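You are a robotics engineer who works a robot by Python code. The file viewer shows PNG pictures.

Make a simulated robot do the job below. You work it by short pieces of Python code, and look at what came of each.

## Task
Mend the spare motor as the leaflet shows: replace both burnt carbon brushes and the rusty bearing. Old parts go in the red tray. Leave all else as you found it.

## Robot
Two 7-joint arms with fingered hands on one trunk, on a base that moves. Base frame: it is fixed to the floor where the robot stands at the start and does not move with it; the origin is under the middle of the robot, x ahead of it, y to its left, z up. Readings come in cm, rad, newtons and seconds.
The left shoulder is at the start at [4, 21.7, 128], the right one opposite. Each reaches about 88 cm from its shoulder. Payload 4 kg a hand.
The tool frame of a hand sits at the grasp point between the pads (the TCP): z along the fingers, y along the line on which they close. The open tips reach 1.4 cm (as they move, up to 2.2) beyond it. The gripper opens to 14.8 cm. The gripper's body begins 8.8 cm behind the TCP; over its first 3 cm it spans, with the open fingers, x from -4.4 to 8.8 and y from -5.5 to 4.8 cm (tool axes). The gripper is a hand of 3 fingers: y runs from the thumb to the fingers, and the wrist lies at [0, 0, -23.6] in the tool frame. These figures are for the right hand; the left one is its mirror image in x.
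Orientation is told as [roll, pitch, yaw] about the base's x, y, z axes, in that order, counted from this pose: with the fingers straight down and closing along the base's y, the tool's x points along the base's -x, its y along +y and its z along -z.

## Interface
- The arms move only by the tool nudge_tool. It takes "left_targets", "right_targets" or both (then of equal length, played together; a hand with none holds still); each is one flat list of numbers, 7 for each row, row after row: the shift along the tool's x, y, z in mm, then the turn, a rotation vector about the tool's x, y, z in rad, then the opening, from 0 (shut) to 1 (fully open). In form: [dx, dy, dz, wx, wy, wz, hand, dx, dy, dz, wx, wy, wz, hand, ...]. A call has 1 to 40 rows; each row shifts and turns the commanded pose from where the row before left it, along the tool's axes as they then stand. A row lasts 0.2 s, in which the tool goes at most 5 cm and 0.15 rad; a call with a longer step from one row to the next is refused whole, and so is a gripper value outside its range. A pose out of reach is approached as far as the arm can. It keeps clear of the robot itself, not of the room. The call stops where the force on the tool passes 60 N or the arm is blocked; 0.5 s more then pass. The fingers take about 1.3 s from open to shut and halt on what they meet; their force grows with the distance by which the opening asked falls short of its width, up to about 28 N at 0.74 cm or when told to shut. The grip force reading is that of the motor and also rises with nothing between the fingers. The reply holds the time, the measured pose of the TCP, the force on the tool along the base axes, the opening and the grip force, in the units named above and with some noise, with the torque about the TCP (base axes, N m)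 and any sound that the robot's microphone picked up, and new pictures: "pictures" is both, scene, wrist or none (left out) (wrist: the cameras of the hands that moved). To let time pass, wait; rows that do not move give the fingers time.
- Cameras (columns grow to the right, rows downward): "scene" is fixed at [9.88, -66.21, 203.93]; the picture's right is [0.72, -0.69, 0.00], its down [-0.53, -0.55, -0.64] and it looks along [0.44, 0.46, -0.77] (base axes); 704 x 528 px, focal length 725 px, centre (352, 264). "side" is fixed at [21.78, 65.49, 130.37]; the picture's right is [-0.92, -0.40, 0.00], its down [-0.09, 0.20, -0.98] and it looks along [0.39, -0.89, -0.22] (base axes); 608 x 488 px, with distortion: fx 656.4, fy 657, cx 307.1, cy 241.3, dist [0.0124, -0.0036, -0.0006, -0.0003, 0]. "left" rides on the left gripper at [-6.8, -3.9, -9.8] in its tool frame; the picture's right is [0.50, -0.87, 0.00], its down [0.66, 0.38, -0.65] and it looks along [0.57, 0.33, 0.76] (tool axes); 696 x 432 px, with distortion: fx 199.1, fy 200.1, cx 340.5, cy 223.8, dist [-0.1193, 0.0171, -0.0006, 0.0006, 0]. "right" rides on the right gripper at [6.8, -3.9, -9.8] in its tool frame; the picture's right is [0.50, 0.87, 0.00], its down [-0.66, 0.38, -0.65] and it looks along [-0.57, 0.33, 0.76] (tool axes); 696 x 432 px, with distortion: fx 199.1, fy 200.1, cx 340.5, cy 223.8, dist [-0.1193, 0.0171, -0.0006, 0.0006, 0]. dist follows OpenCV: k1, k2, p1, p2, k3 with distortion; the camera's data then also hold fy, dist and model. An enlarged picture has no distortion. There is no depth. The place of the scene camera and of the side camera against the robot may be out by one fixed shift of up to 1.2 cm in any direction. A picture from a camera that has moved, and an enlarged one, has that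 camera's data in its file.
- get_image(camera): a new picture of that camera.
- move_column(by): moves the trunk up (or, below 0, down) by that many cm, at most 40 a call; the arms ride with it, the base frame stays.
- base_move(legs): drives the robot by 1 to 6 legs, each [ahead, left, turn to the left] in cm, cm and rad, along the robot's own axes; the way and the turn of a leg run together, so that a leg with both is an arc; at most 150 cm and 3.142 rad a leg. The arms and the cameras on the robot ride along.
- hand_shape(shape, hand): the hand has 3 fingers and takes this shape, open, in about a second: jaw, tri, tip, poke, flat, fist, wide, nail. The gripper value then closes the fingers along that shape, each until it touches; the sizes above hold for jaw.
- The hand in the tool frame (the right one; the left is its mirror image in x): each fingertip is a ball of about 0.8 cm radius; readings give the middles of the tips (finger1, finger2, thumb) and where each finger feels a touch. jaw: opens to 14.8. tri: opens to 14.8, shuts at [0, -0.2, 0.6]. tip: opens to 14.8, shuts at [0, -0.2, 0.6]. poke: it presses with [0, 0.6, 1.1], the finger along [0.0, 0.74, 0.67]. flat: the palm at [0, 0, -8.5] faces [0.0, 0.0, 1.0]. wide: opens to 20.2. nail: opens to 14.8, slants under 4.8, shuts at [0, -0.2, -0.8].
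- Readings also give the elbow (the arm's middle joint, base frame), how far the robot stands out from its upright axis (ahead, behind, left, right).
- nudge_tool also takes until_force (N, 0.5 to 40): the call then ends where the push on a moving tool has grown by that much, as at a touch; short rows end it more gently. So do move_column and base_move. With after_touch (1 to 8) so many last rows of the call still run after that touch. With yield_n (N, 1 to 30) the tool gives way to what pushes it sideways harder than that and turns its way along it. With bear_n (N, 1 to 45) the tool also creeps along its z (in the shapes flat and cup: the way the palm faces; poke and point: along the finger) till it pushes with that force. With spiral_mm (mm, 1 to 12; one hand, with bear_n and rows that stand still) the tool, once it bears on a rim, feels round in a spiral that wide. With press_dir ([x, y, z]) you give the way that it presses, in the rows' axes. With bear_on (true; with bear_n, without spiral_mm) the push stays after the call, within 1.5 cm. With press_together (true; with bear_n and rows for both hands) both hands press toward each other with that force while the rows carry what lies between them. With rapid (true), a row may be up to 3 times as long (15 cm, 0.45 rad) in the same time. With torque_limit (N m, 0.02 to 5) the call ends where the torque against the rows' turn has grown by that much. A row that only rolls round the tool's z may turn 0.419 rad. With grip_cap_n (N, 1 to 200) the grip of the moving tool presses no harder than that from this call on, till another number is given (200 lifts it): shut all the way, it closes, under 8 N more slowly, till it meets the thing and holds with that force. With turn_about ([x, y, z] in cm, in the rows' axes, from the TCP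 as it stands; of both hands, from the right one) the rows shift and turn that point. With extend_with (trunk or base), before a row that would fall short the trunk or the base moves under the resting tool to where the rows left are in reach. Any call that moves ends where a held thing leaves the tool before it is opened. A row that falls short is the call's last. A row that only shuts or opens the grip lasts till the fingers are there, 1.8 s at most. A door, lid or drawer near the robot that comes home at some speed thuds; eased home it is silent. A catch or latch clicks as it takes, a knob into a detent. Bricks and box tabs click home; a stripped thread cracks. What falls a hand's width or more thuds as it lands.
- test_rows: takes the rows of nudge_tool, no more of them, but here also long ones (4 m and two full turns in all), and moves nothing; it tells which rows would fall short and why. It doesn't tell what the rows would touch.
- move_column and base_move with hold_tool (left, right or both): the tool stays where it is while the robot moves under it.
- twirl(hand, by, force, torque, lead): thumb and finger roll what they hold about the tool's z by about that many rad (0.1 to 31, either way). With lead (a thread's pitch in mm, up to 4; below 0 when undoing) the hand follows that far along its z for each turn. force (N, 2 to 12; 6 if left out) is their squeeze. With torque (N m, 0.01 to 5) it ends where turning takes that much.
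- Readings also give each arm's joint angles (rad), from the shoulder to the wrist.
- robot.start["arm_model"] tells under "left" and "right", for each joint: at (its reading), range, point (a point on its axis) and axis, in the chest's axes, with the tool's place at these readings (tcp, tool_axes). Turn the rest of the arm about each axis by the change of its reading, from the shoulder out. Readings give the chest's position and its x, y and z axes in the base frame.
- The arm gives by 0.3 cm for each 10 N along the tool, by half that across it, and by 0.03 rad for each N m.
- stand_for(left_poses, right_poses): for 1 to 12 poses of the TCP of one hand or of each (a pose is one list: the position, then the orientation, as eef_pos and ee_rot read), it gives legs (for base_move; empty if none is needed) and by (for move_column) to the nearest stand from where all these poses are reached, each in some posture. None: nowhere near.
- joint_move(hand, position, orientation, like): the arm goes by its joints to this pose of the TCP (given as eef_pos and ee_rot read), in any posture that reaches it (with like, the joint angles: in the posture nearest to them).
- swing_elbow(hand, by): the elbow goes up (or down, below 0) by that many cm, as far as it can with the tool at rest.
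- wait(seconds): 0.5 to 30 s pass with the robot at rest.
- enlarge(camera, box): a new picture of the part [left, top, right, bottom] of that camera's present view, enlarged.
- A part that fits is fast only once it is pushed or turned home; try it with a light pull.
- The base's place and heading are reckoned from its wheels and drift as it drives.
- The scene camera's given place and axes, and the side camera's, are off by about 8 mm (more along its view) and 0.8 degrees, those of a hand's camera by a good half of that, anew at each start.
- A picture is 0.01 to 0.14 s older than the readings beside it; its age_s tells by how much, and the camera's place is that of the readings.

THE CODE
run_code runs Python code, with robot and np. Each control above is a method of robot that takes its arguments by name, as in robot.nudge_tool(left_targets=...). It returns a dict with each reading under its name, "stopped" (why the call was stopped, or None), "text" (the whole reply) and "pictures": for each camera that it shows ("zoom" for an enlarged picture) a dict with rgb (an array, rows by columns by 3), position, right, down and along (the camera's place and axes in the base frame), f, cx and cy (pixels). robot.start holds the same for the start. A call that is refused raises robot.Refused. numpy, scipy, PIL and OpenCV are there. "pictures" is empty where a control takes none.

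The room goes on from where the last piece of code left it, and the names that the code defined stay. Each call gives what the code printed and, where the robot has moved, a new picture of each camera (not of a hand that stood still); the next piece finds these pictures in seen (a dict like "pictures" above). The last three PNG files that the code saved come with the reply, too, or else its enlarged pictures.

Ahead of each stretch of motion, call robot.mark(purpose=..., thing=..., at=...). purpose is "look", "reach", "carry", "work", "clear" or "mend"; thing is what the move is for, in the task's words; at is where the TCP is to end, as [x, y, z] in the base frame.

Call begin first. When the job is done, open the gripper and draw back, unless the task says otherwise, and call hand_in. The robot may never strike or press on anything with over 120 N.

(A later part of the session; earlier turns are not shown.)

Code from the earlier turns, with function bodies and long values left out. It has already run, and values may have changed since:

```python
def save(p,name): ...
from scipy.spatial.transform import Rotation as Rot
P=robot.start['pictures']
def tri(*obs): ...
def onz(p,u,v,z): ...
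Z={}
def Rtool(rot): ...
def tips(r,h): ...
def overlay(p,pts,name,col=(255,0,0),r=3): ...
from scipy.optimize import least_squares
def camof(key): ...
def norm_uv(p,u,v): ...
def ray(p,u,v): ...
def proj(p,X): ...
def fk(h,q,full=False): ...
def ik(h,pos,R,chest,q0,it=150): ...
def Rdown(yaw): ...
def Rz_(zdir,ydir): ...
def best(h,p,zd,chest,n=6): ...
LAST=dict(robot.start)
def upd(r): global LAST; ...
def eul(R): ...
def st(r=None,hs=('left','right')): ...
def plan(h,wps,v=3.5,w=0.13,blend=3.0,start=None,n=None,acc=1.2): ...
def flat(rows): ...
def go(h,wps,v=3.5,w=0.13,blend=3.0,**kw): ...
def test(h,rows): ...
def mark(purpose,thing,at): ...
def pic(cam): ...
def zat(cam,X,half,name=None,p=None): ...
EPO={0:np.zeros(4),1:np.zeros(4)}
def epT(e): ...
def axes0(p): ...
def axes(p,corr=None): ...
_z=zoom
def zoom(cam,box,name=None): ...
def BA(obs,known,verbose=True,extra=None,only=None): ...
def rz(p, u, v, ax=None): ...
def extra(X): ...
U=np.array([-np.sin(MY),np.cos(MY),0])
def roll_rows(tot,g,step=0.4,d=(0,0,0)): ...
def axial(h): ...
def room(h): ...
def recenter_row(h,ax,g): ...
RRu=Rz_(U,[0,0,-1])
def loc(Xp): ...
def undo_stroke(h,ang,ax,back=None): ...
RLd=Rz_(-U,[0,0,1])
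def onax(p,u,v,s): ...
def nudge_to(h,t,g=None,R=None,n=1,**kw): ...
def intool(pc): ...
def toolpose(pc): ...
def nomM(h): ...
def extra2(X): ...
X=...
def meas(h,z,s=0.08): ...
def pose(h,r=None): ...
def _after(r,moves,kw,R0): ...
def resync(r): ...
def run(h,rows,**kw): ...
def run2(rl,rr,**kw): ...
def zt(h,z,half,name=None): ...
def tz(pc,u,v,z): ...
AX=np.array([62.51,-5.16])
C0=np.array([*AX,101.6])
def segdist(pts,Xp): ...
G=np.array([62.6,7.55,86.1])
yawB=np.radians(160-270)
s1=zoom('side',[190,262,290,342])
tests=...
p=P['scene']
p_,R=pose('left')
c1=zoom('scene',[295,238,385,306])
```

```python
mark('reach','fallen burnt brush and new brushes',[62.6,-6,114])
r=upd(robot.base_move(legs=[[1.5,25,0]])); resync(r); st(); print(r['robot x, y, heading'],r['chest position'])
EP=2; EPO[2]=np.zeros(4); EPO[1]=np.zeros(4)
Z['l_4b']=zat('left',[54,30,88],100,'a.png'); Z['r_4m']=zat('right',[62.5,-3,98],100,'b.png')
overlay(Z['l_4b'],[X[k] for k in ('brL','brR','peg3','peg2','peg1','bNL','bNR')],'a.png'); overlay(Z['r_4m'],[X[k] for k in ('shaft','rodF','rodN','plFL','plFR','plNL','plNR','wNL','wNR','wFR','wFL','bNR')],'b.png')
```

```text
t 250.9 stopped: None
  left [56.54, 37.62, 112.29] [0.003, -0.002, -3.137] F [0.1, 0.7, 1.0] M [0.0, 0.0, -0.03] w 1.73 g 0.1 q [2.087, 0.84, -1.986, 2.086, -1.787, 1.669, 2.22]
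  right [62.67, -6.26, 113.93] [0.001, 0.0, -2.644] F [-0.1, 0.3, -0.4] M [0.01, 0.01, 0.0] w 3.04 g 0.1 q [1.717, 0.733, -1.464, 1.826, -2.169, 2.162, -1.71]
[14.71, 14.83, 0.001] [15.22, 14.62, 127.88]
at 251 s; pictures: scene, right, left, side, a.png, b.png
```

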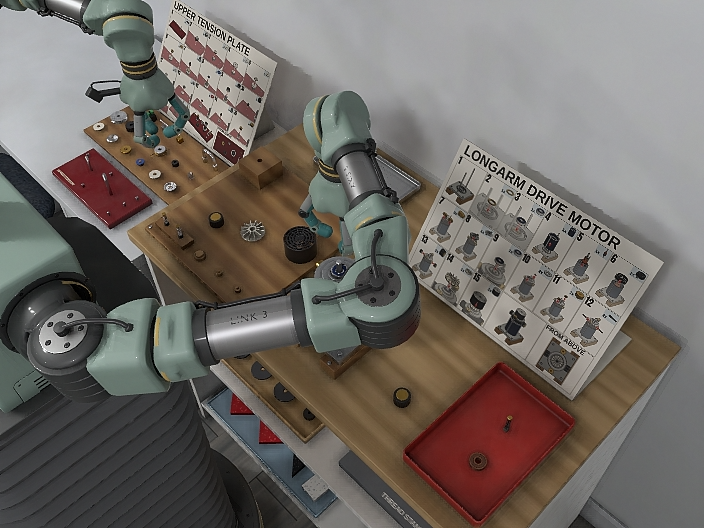

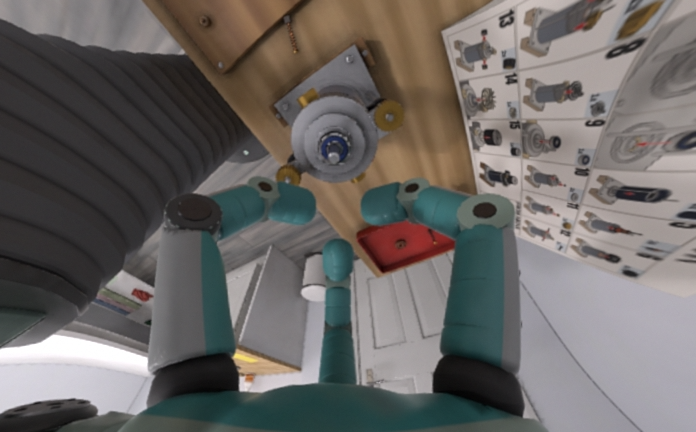

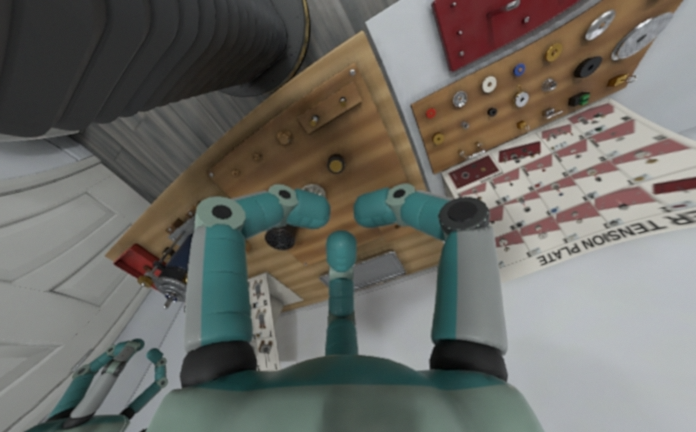

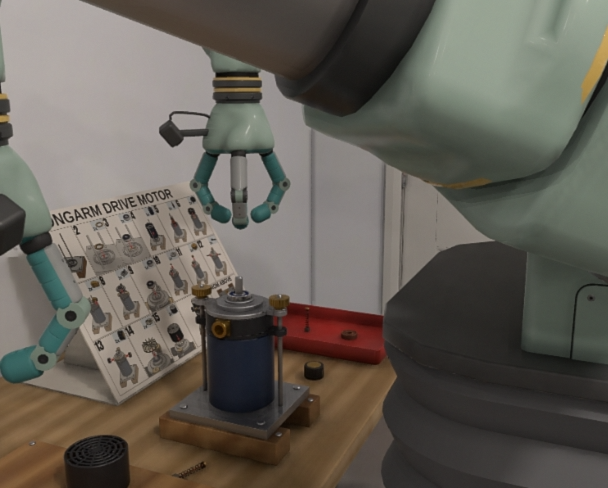

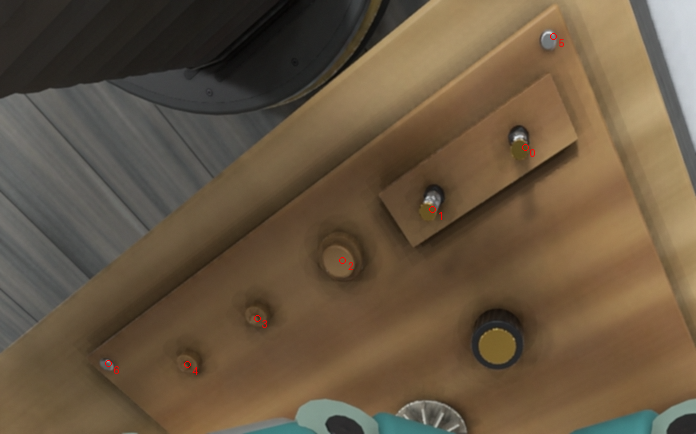

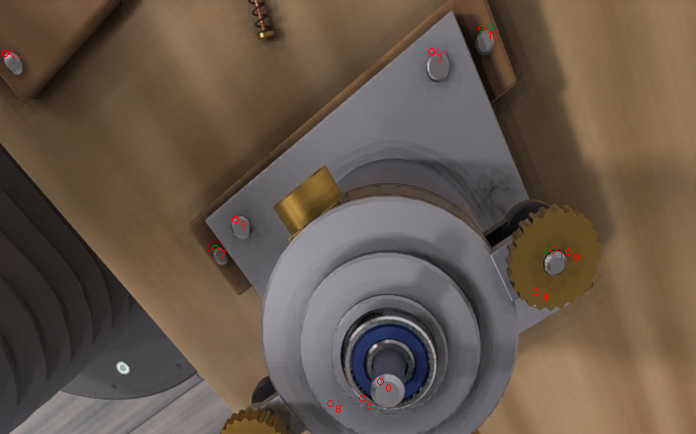

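```python
EP=1; EPO.pop(2); 
a,b=Z['l_4b'],Z['r_4m']; a['ep']=b['ep']=1
OB=[(b,'shaft',387,390),(b,'rodF',555,263),(b,'plFL',438,69),(b,'plNL',241,227),(b,'wFL',485,42),(b,'wNL',221,256),(b,'bNR',13,63),(a,'bNL',548,39),(a,'brL',519,150),(a,'brR',428,211),(a,'peg3',339,262),(a,'bNR',108,364)]
def fitdrift(OB):
    def f(e):
        R,t=epT(np.array([e[0],e[1],0,e[2]])); r=[]
        for pc,n,u,v in OB: r.extend((proj(pc,R.T@(X[n]-t))[0]-[u,v])/2)
        return np.array(r+[e[2]/0.006])
    s=least_squares(f,[0,0,0]); print(s.x*[1,1,1000],(f(s.x)*2).round(0)); return s.x
e=fitdrift(OB)
DR=np.array([e[0],e[1],0,e[2]])
def fixpic(pc):
    if pc['cam'] in('left','right') and not pc.get('fixed'):
        R,t=epT(DR); pc['position']=R@np.array(pc['position'])+t
        for k in('right','down','along'): pc[k]=R@np.array(pc[k])
        pc['fixed']=True; pc['ep']=1
    return pc
def fixread(r):
    if r.get('fixed'): return r
    R,t=epT(DR)
    for h in('left','right'):
        if h+'_eef_pos' in r:
            r[h+'_eef_pos']=(R@np.array(r[h+'_eef_pos'])+t).round(2).tolist(); r[h+'_ee_rot']=(np.array(r[h+'_ee_rot'])+[0,0,DR[3]]).round(4).tolist()
    r['fixed']=True; return r
def upd(r):
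    global LAST
    LAST=fixread(r); return r
def pic(cam):
    r=robot.get_image(camera=cam); p=r['pictures'][cam]; p['cam']=cam; p['ep']=1; return fixpic(p)
def zoom(cam,box,name=None):
    p=_z(cam,box,name); p['ep']=1; return fixpic(p)
upd(LAST); resync(LAST); st()
```

```text
[0.06 0.36 0.76] [-1.  3.  1.  1. -3. -6. -1. -0. -1. -3. -1. -0. -2.  0. -1.  2. -1.  1. -2.  2. -2.  1. -3.  2.  0.]
t 250.9 stopped: None
  left [56.56, 37.98, 112.29] [0.003, -0.002, -3.1362] F [0.1, 0.7, 1.0] M [0.0, 0.0, -0.03] w 1.73 g 0.1 q [2.087, 0.84, -1.986, 2.086, -1.787, 1.669, 2.22]
  right [62.73, -5.9, 113.93] [0.001, 0.0, -2.6432] F [-0.1, 0.3, -0.4] M [0.01, 0.01, 0.0] w 3.04 g 0.1 q [1.717, 0.733, -1.464, 1.826, -2.169, 2.162, -1.71]
at 251 s; pictures: none, as the robot has not moved
```

```python
yawB=np.radians(160-270); RB=Rdown(yawB)
rr=plan('right',[([62.6,8.6,112],RB,0.125),([62.6,8.3,100],None,None),([62.6,7.7,92.5],None,None)],blend=3,v=3)
t=robot.test_rows(right_targets=flat(rr)); print(t['text'],len(rr))
if 'every row' in t['text']:
    mark('mend','fallen burnt left brush',[62.6,7.55,86.2])
    r=run('right',rr); st(hs=['right']); print(r['right_elbow'],pose('right')[0])
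    Z['r_fb']=zt('right',6,50,'a.png'); zoom('side',[100,180,340,488],'b.png')
    el=np.array(r['right_elbow'])+[0,.36,0]; wr=pose('right')[0]+[0,0,23.6]
    for dz in (0,6.4): 
        pts=np.array([el,el,el,el-[0,0,dz*.7],el,wr-[0,0,dz]]); print([round(segdist(pts,np.array(x)),1) for x in ([56.8,-5.2,105.2],[62.5,-5.2,107],[59.5,-2,103])])
```

```text
every row is in reach
right fingertips at the last pose, as now bent (base frame): [[64.3, 8.9, 93.2], [62.8, 5.2, 93.2], [60.3, 8.2, 93.2]] 14
t 254.4 stopped: None right joints allow a turn about the tool's z of: [5.411, -1.222]
  right [62.56, 7.77, 92.34] [0.0, -0.002, -1.9202] F [0.4, 1.1, 0.7] M [0.01, 0.0, -0.01] w 1.79 g 0.1 q [1.34, 0.401, -1.632, 1.703, -2.344, 1.745, -2.005]
[52.36, -18.66, 120.24] [62.56  7.76 92.36]
code79:7: RuntimeWarning: invalid value encountered in scalar divide
  t=np.clip((Xp-a)@(b-a)/((b-a)@(b-a)),0,1); out.append(np.linalg.norm(a+t*(b-a)-Xp))
[np.float64(nan), np.float64(nan), np.float64(nan)]
[np.float64(7.4), np.float64(7.0), np.float64(8.7)]
at 254 s; pictures: scene, right, side, a.png, b.png
```

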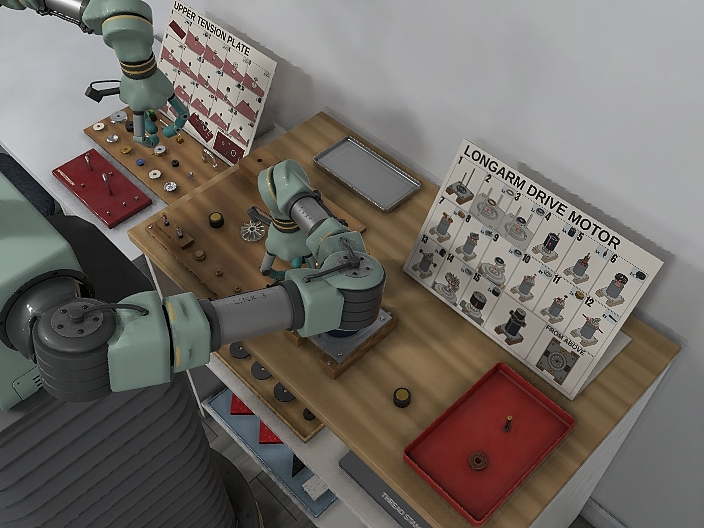

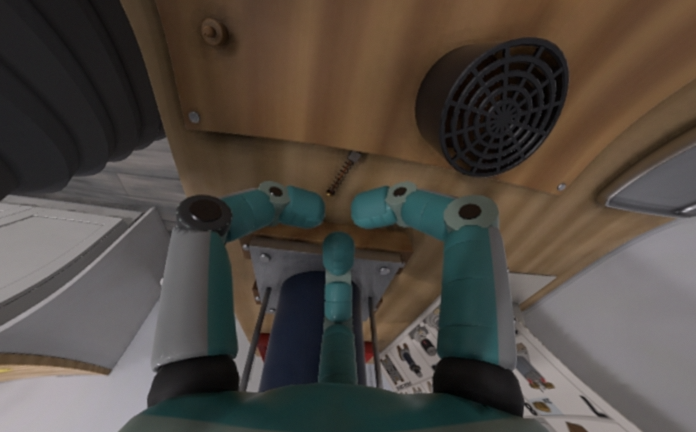

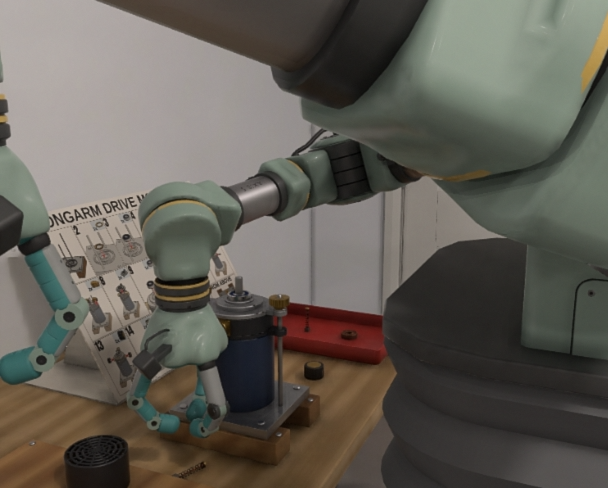

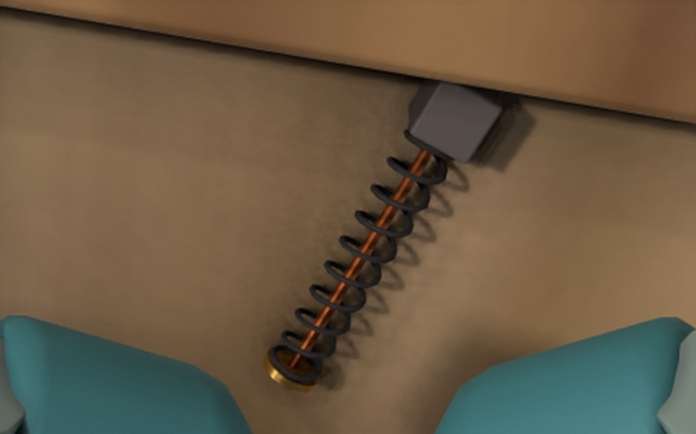

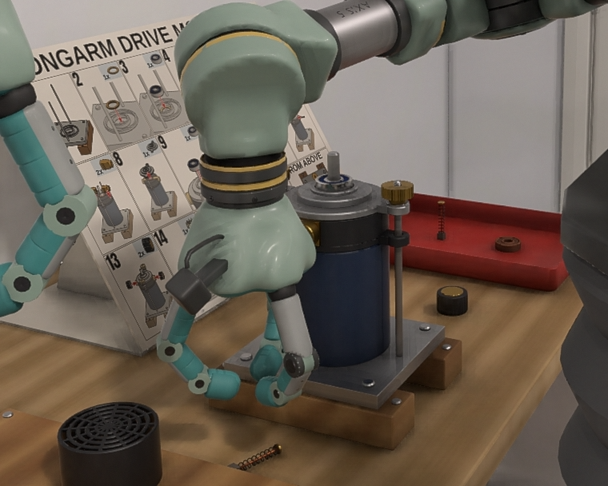

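```python
A1=onz(Z['r_fb'],428,152,86.45); A2=onz(Z['r_fb'],293,369,86.42); print(A1,A2,np.degrees(np.arctan2(*(A1-A2)[[1,0]])))
Gp=(A1+A2)/2+0.25*(A1-A2)/np.linalg.norm(A1-A2); print(Gp)
r=go('right',[([Gp[0],Gp[1],88.5],None,0.115)],v=2.5,until_force=4); st(hs=['right'])
r=run('right',[[0,0,3,0,0,0,0.115]]*5+[[0,0,1.5,0,0,0,0.115]]*9,until_force=2.5); st(hs=['right']); print(r['right_elbow'],r['right_fingertips'])
zt('right',0,50,'a.png'); zoom('side',[100,180,340,488],'b.png');
```

```text
[63.3   8.88 86.45] [62.13  5.56 86.42] 70.58705110402288
[62.8   7.46 86.44]
t 256.4 stopped: None right joints allow a turn about the tool's z of: [5.411, -1.222]
  right [62.79, 7.5, 88.52] [-0.002, -0.003, -1.9202] F [-0.3, -0.2, 0.1] M [0.0, 0.02, -0.02] w 1.71 g 0.0 q [1.278, 0.391, -1.656, 1.642, -2.37, 1.677, -2.009]
t 258.6 stopped: stopped in row 8 (right hand): the force on the tool changed by as much as was asked; the commanded pose now lies on the row's line, as far along as the tool got right joints allow a turn about the tool's z of: [5.411, -1.222] stopped in row 8 (right hand): the force on the tool changed by as much as was asked; the commanded pose now lies on the row's line, as far along as the tool got
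  right [62.84, 7.51, 86.98] [0.002, -0.006, -1.9212] F [0.3, 0.6, -0.6] M [-0.01, 0.02, 0.03] w 1.61 g 0.0 q [1.248, 0.384, -1.651, 1.618, -2.393, 1.669, -2.019]
     right_touch [None, [-5.24, 2.8, -3.21], None]
[51.56, -17.78, 116.98] [[1.35, 0.88, -0.72], [-1.36, 0.75, -0.79], [-0.02, -1.6, -0.77]]
at 259 s; pictures: scene, right, side, a.png, b.png
```

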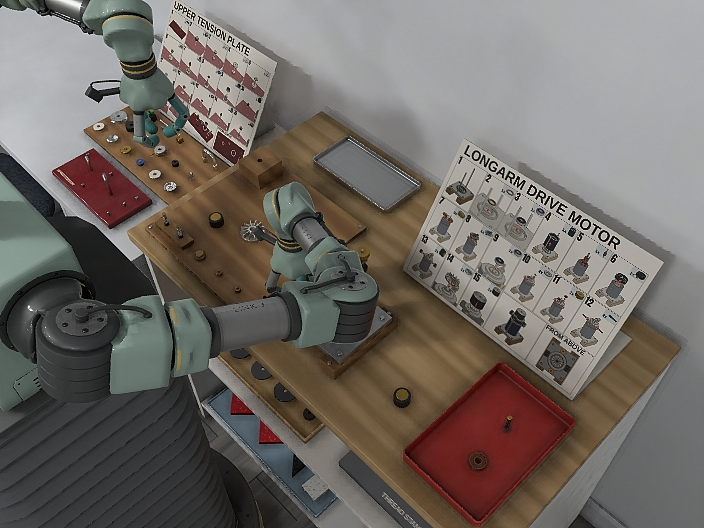

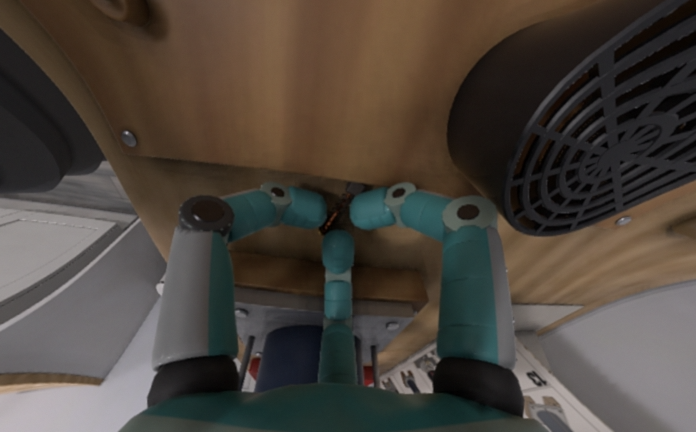

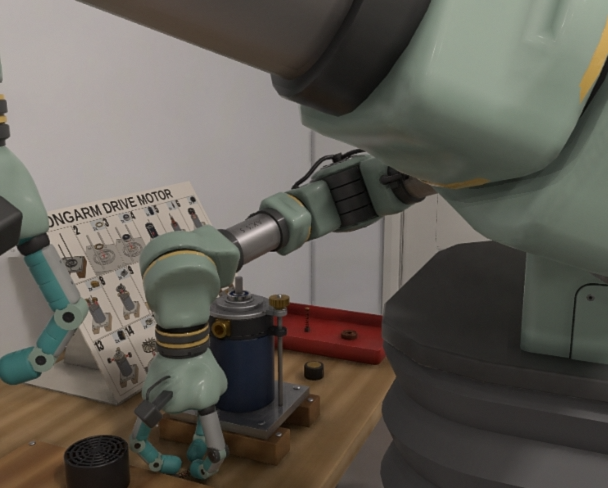

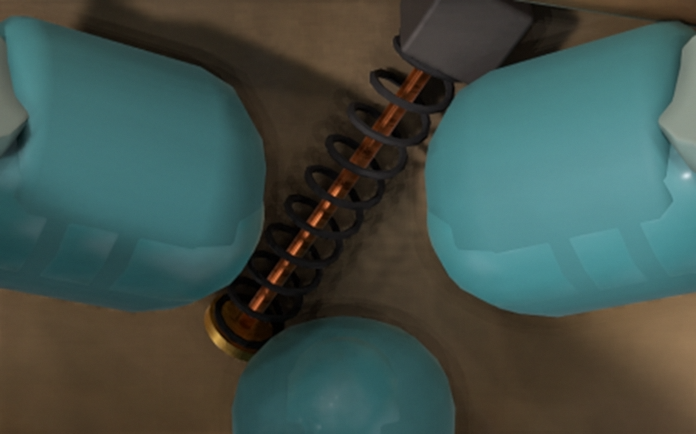

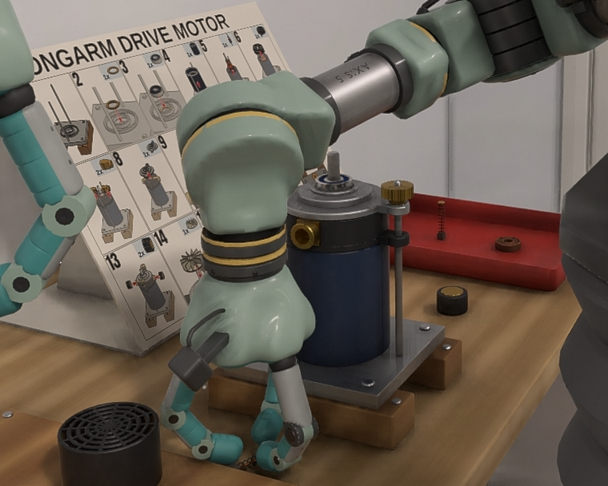

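```python
p,R=pose('right'); d=(A1-A2)/np.linalg.norm(A1-A2)
Rt=Rot.from_rotvec([-0.035,0,0]).as_matrix()@RB
r=nudge_to('right',p+0.3*d+[-0.05,0,0.05],g=0.088,R=Rt,n=2)
r=run('right',[[0,0,1.5,0,0,0,0.088]]*10,until_force=2.5); st(hs=['right']); print(r['right_fingertips'])
zt('right',0,50,'a.png');
```

```text
t 261.3 stopped: stopped in row 5 (right hand): the force on the tool changed by as much as was asked; the commanded pose now lies on the row's line, as far along as the tool got right joints allow a turn about the tool's z of: [5.411, -1.222] stopped in row 5 (right hand): the force on the tool changed by as much as was asked; the commanded pose now lies on the row's line, as far along as the tool got
  right [62.76, 7.65, 86.76] [0.008, -0.033, -1.9222] F [0.1, 0.7, 0.5] M [-0.06, -0.03, 0.0] w 1.26 g 0.0 q [1.257, 0.36, -1.672, 1.599, -2.398, 1.682, -2.014]
     right_touch [[1.05, 0.09, -0.16], None, None]
[[1.18, 0.76, -0.87], [-1.22, 0.73, -0.82], [0.07, -1.38, -0.79]]
at 261 s; pictures: scene, right, side, a.png
```

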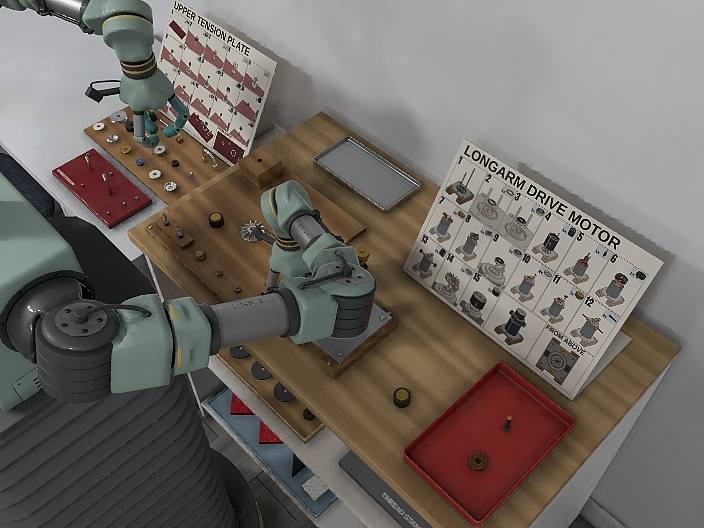

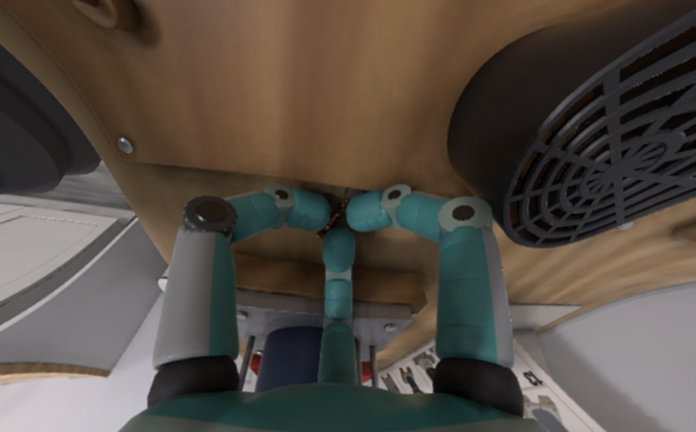

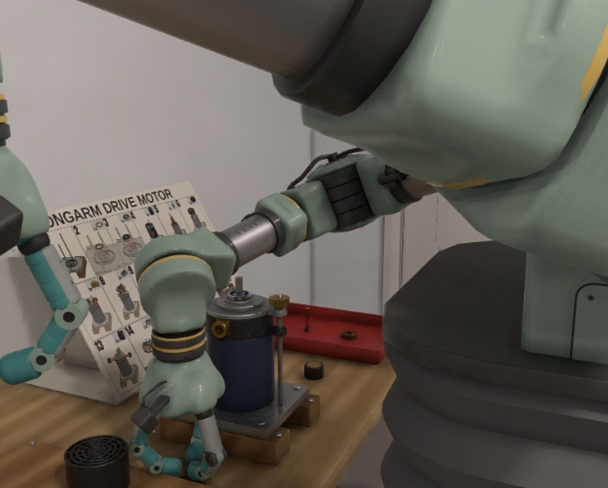

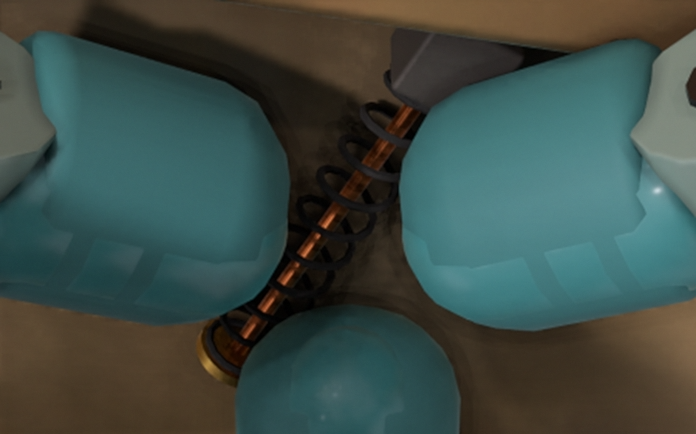

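```python
p,R=pose('right')
Rt=Rot.from_rotvec([-0.09,0,0]).as_matrix()@RB
r=nudge_to('right',p+0.1*d+RB[:,1]*0.4+[0,0,0.1],g=0.118,R=Rt,n=2)
r=run('right',[[0,0,1.5,0,0,0,0.118]]*10,until_force=2.5); st(hs=['right']); print(r['right_fingertips'])
zt('right',0,50,'a.png');
```

```text
t 263.3 stopped: stopped in row 3 (right hand): the force on the tool changed by as much as was asked; the commanded pose now lies on the row's line, as far along as the tool got right joints allow a turn about the tool's z of: [5.236, -1.222] stopped in row 3 (right hand): the force on the tool changed by as much as was asked; the commanded pose now lies on the row's line, as far along as the tool got
  right [63.39, 7.76, 86.86] [0.034, -0.077, -1.9142] F [0.8, 0.3, 3.1] M [0.07, -0.03, -0.01] w 1.75 g 0.0 q [1.283, 0.325, -1.707, 1.569, -2.407, 1.714, -2.021]
     right_touch [[3.01, 1.39, -0.49], None, None]
[[1.53, 0.89, -0.83], [-1.39, 0.78, -0.79], [-0.01, -1.74, -0.76]]
at 263 s; pictures: scene, right, side, a.png
```

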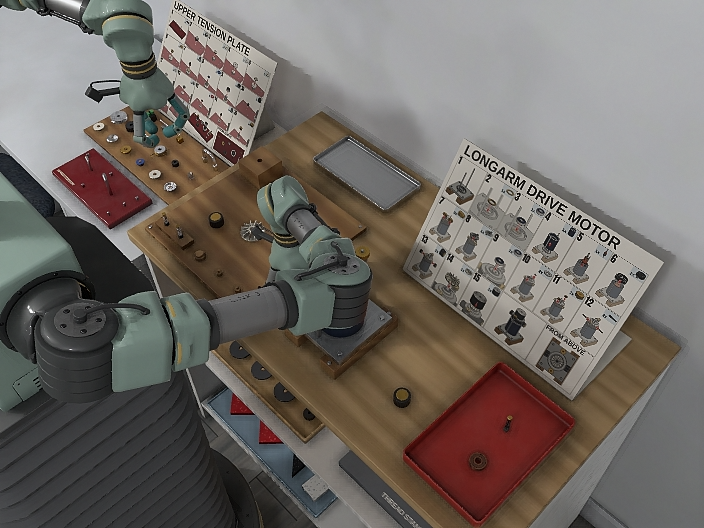

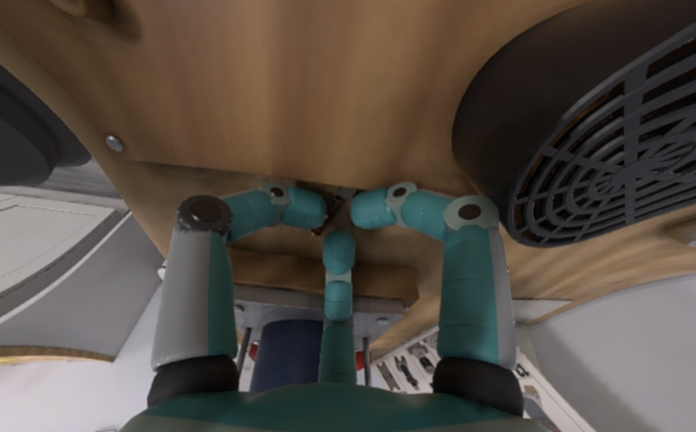

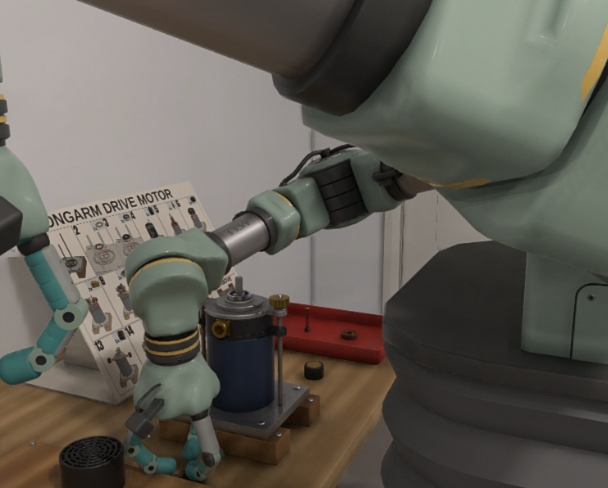

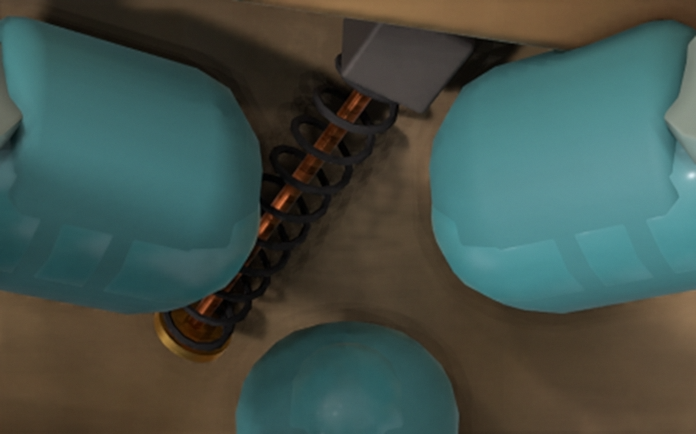

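```python
pz=zt('right',0,50,'a.png'); p,R=pose('right'); print(p)
A1=onz(pz,358,98,86.45); A2=onz(pz,198,322,86.42); print(A1,A2,R.T@(A1-p),R.T@(A2-p))
print('board edge',onz(pz,400,24,87.2),onz(pz,600,49,87.2))
sc=zat('side',[62.8,7.5,87],45,'b.png')
```

```text
[63.32  7.74 86.85]
[63.24  8.77 86.45] [62.17  5.66 86.42] [ 0.97 -0.43  0.31] [-2.31 -0.4   0.6 ]
board edge [63.33 10.09 87.2 ] [64.87 10.15 87.2 ]
at 263 s; pictures: a.png, b.png
```

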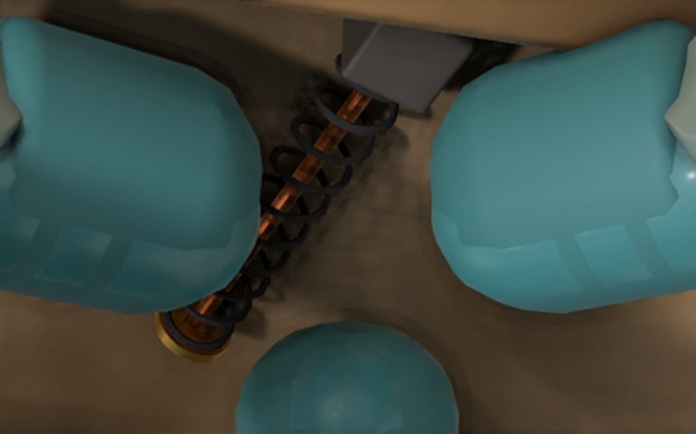

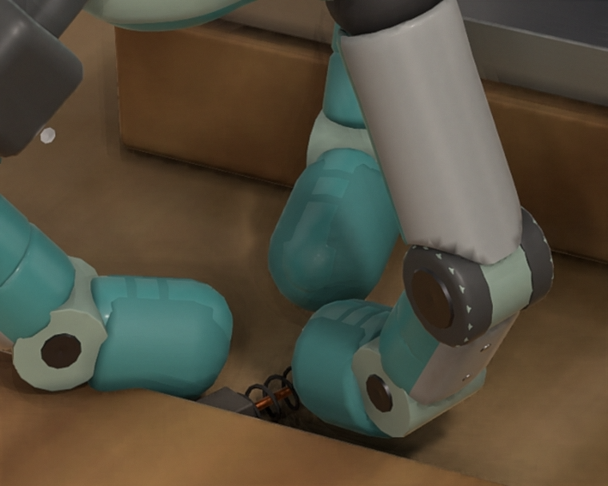

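```python
r=run('right',[[-2.5,0,-0.5,0,0,0,0.088]]*2)
r=run('right',[[0,0,1.5,0,0,0,0.088]]*8,until_force=2.5); st(hs=['right']); print(r['right_fingertips'])
zt('right',0,50,'a.png'); sc=zat('side',[62.8,7.5,87],45,'b.png')
```

```text
t 265.7 stopped: stopped in row 5 (right hand): the force on the tool changed by as much as was asked; the commanded pose now lies on the row's line, as far along as the tool got right joints allow a turn about the tool's z of: [5.236, -1.222] stopped in row 5 (right hand): the force on the tool changed by as much as was asked; the commanded pose now lies on the row's line, as far along as the tool got
  right [63.18, 7.2, 86.68] [0.034, -0.079, -1.9162] F [0.4, -1.4, 0.8] M [0.02, 0.01, -0.02] w 1.3 g 0.0 q [1.281, 0.335, -1.712, 1.581, -2.407, 1.709, -2.016]
     right_touch [[3.46, 1.59, -0.7], None, None]
[[1.23, 0.73, -0.85], [-1.25, 0.74, -0.86], [0.02, -1.46, -0.82]]
at 266 s; pictures: scene, right, side, a.png, b.png
```

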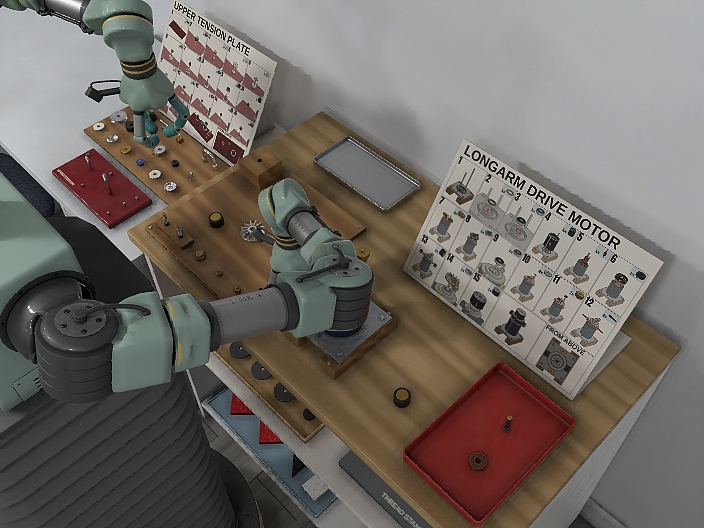

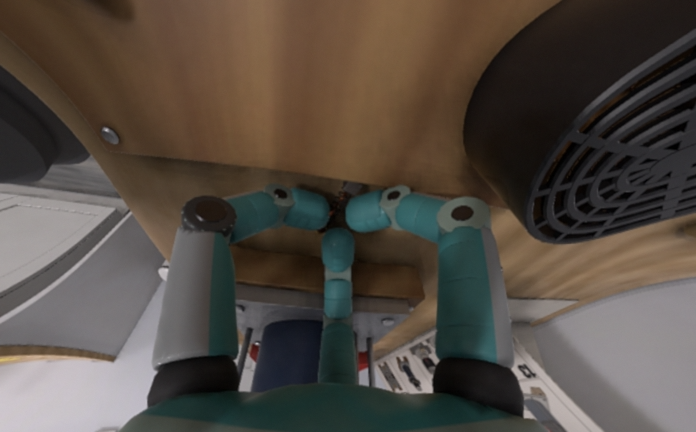

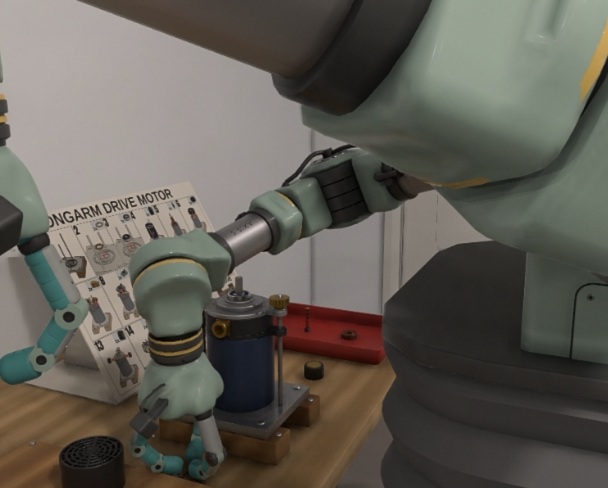

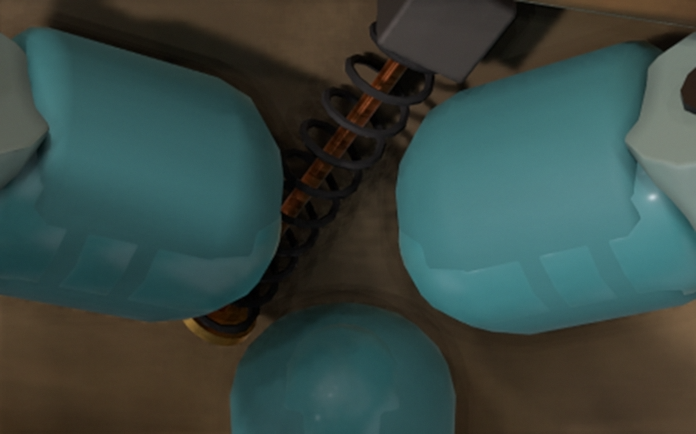

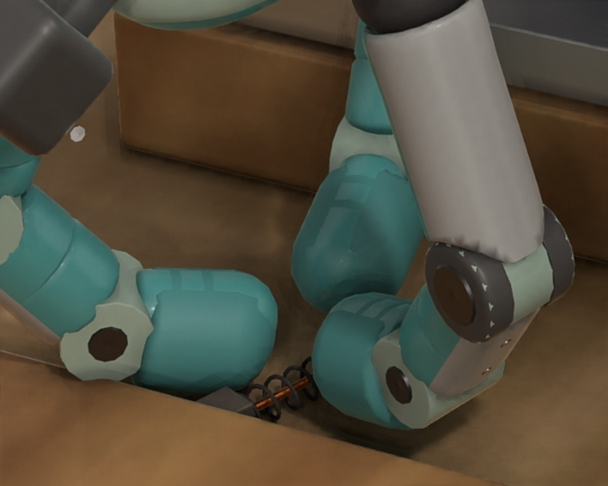

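```python
p,R=pose('right')
Rt=Rot.from_rotvec([-0.09,0,0]).as_matrix()@Rdown(yawB-0.16)
r=nudge_to('right',p+R[:,1]*0.08-R[:,0]*0.1+[0,0,0.03],R=Rt,n=2)
r=run('right',[[0,0,1.2,0,0,0,0.088]]*9,until_force=2.5); st(hs=['right']); print(r['right_fingertips'])
zt('right',0,50,'a.png'); sc=zat('side',[62.8,7.5,87],45,'b.png')
```

```text
t 268.5 stopped: stopped in row 6 (right hand): the force on the tool changed by as much as was asked; the commanded pose now lies on the row's line, as far along as the tool got right joints allow a turn about the tool's z of: [5.236, -1.396] stopped in row 6 (right hand): the force on the tool changed by as much as was asked; the commanded pose now lies on the row's line, as far along as the tool got
  right [63.14, 7.25, 86.35] [0.045, -0.081, -2.0802] F [0.0, 1.8, 0.2] M [-0.1, -0.03, 0.01] w 1.35 g 0.1 q [1.264, 0.333, -1.693, 1.569, -2.428, 1.731, -1.873]
     right_touch [None, [-5.14, 2.98, -3.23], None]
[[1.25, 0.73, -0.83], [-1.18, 0.75, -0.92], [0.02, -1.46, -0.82]]
at 268 s; pictures: scene, right, side, a.png, b.png
```

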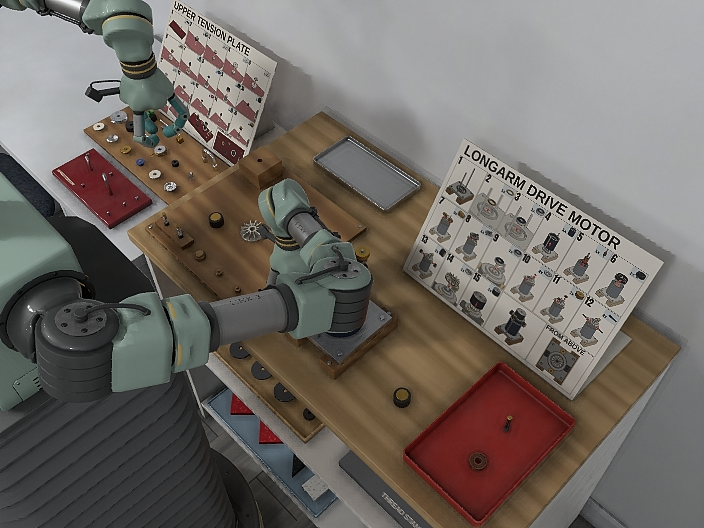

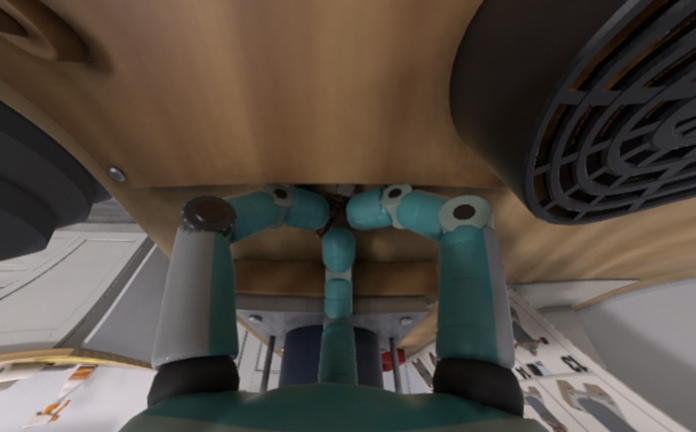

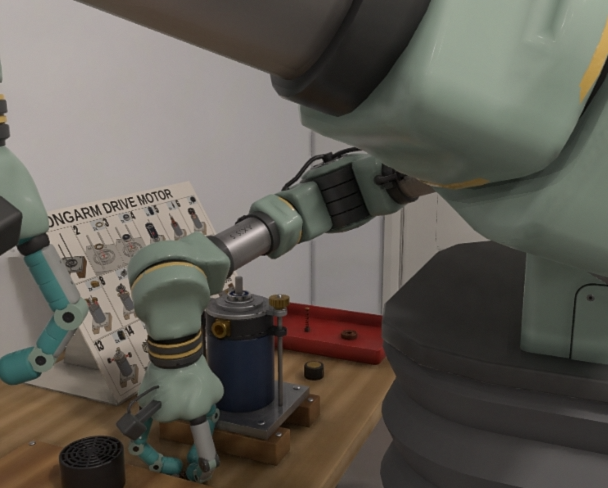

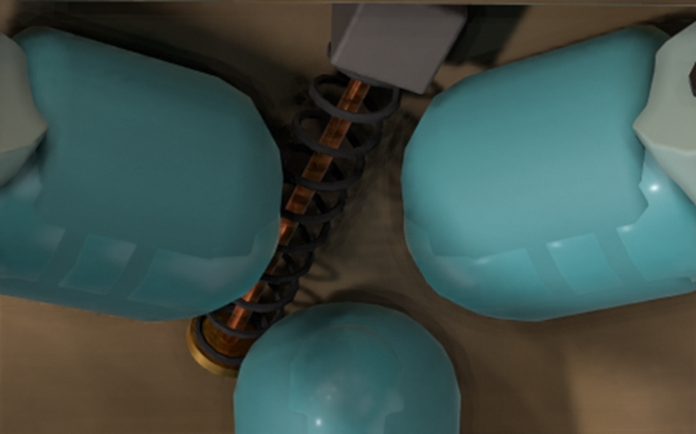

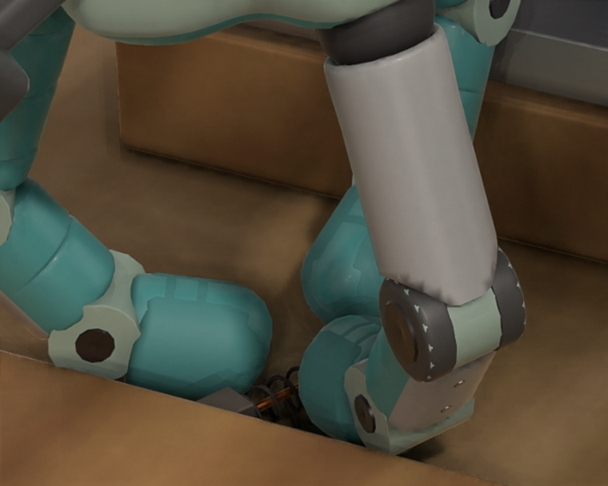

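```python
p,R=pose('right')
r=run('right',[[*(R.T@np.array([0.5,1.5,0])),0,0,0,0.088]]+[[0,0,0,0,0,0,0.088]]*3,bear_n=3); st(hs=['right'])
r=run('right',[[0,0,0,0,0,0,0]]*3,bear_n=3,grip_cap_n=5); st(hs=['right']); print(r['right_fingertips'])
zt('right',0,50,'a.png'); sc=zat('side',[62.8,7.5,87],45,'b.png')
```

```text
t 269.6 stopped: None right joints allow a turn about the tool's z of: [5.236, -1.396]
  right [63.27, 7.39, 86.37] [0.045, -0.08, -2.0812] F [-0.3, 1.5, 2.9] M [-0.14, -0.05, -0.05] w 1.39 g 0.0 q [1.262, 0.328, -1.695, 1.56, -2.428, 1.728, -1.873]
     right_mean force [-0.05, 0.9, 2.26]
     right_touch [[3.89, 1.39, -1.07], [-5.19, 2.99, -3.36], [0.75, -3.97, -1.14]]
t 270.9 stopped: None right joints allow a turn about the tool's z of: [5.236, -1.396]
  right [63.17, 7.33, 86.24] [0.042, -0.079, -2.0782] F [0.3, 0.0, 0.2] M [0.0, -0.04, -0.01] w 0.57 g 5.1 q [1.258, 0.332, -1.693, 1.562, -2.428, 1.724, -1.874]
     right_mean force [-0.2, 0.08, 1.04]
     right_touch [None, [-0.3, 0.06, -0.43], [0.09, -0.77, -0.38]]
[[0.7, 0.51, -0.93], [-0.64, 0.52, -0.77], [-0.07, -1.22, -0.77]]
at 271 s; pictures: scene, right, side, a.png, b.png
```

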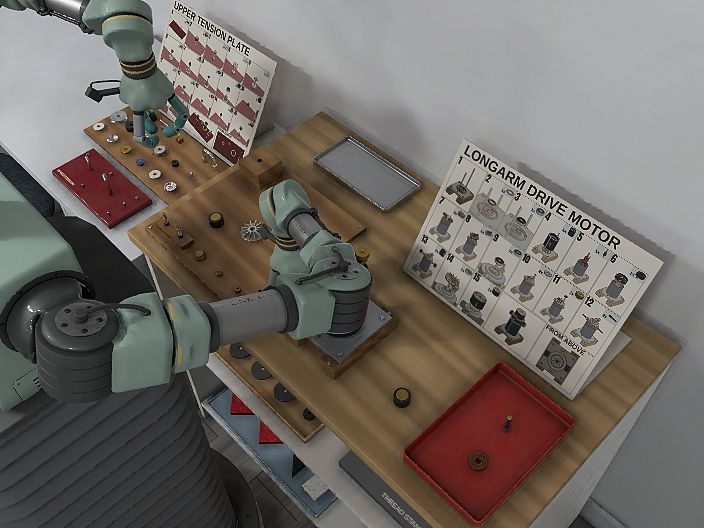

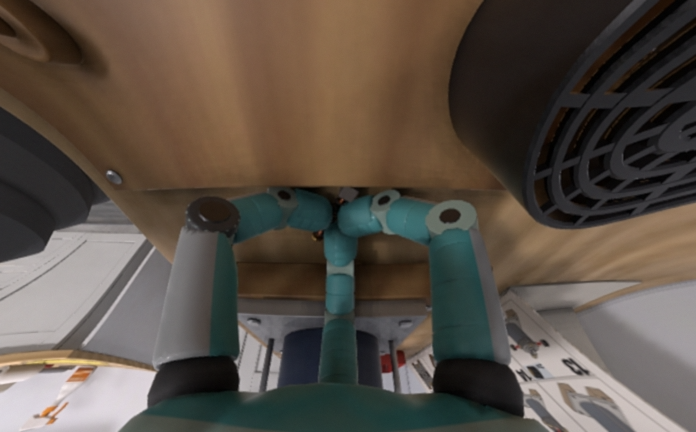

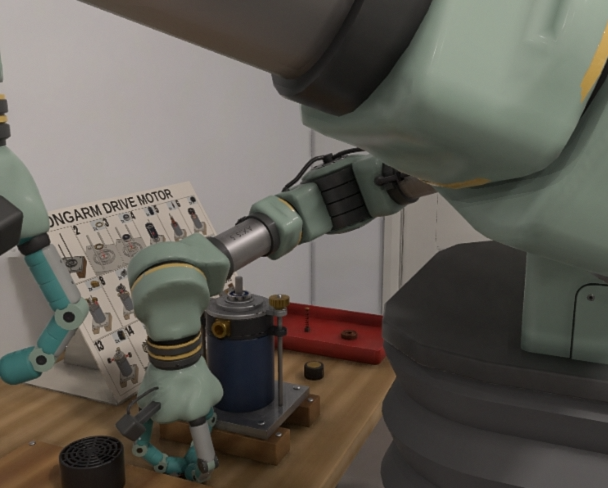

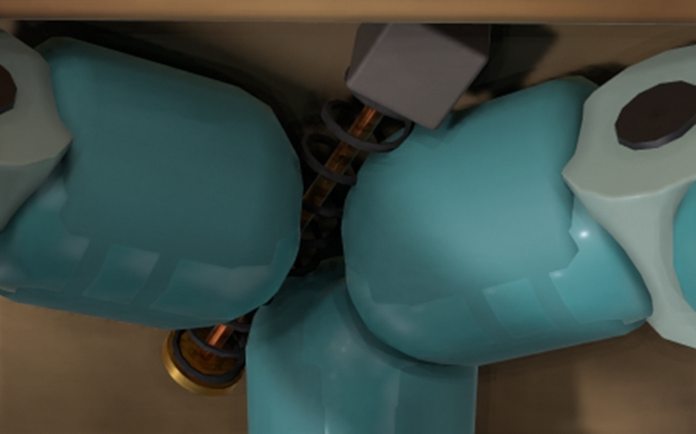

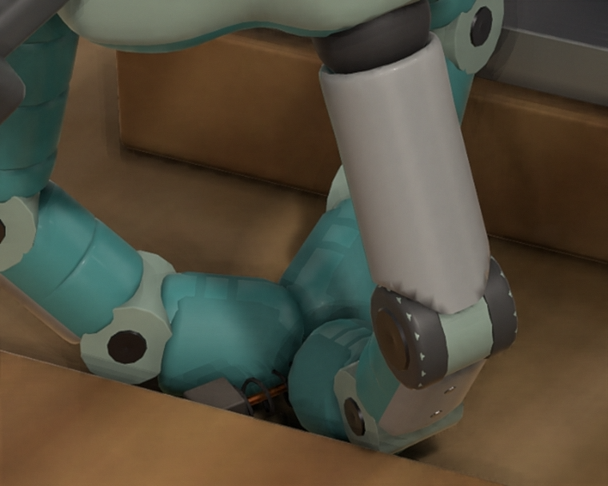

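```python
p,R=pose('right')
up=R.T@np.array([0,0.6,8]); r=run('right',[[*up,0,0,0,0]]*2+[[0,0,0,0,0,0,0]]*2); st(hs=['right']); print(r['right_fingertips'])
zt('right',0,50,'a.png'); sc=zat('side',[62.8,7.5,87.5],45,'b.png')
```

```text
t 272.0 stopped: None right joints allow a turn about the tool's z of: [5.236, -1.396]
  right [63.3, 7.32, 87.63] [0.042, -0.079, -2.0782] F [-0.5, 0.2, 0.1] M [0.0, 0.03, 0.0] w 0.57 g 5.6 q [1.288, 0.335, -1.689, 1.587, -2.412, 1.745, -1.871]
     right_mean force [-0.49, -0.04, -0.26]
     right_touch [None, [-0.36, 0.1, -0.41], [0.01, -0.79, -0.44]]
[[0.7, 0.51, -0.93], [-0.64, 0.52, -0.77], [-0.07, -1.22, -0.77]]
at 272 s; pictures: scene, right, side, a.png, b.png
```

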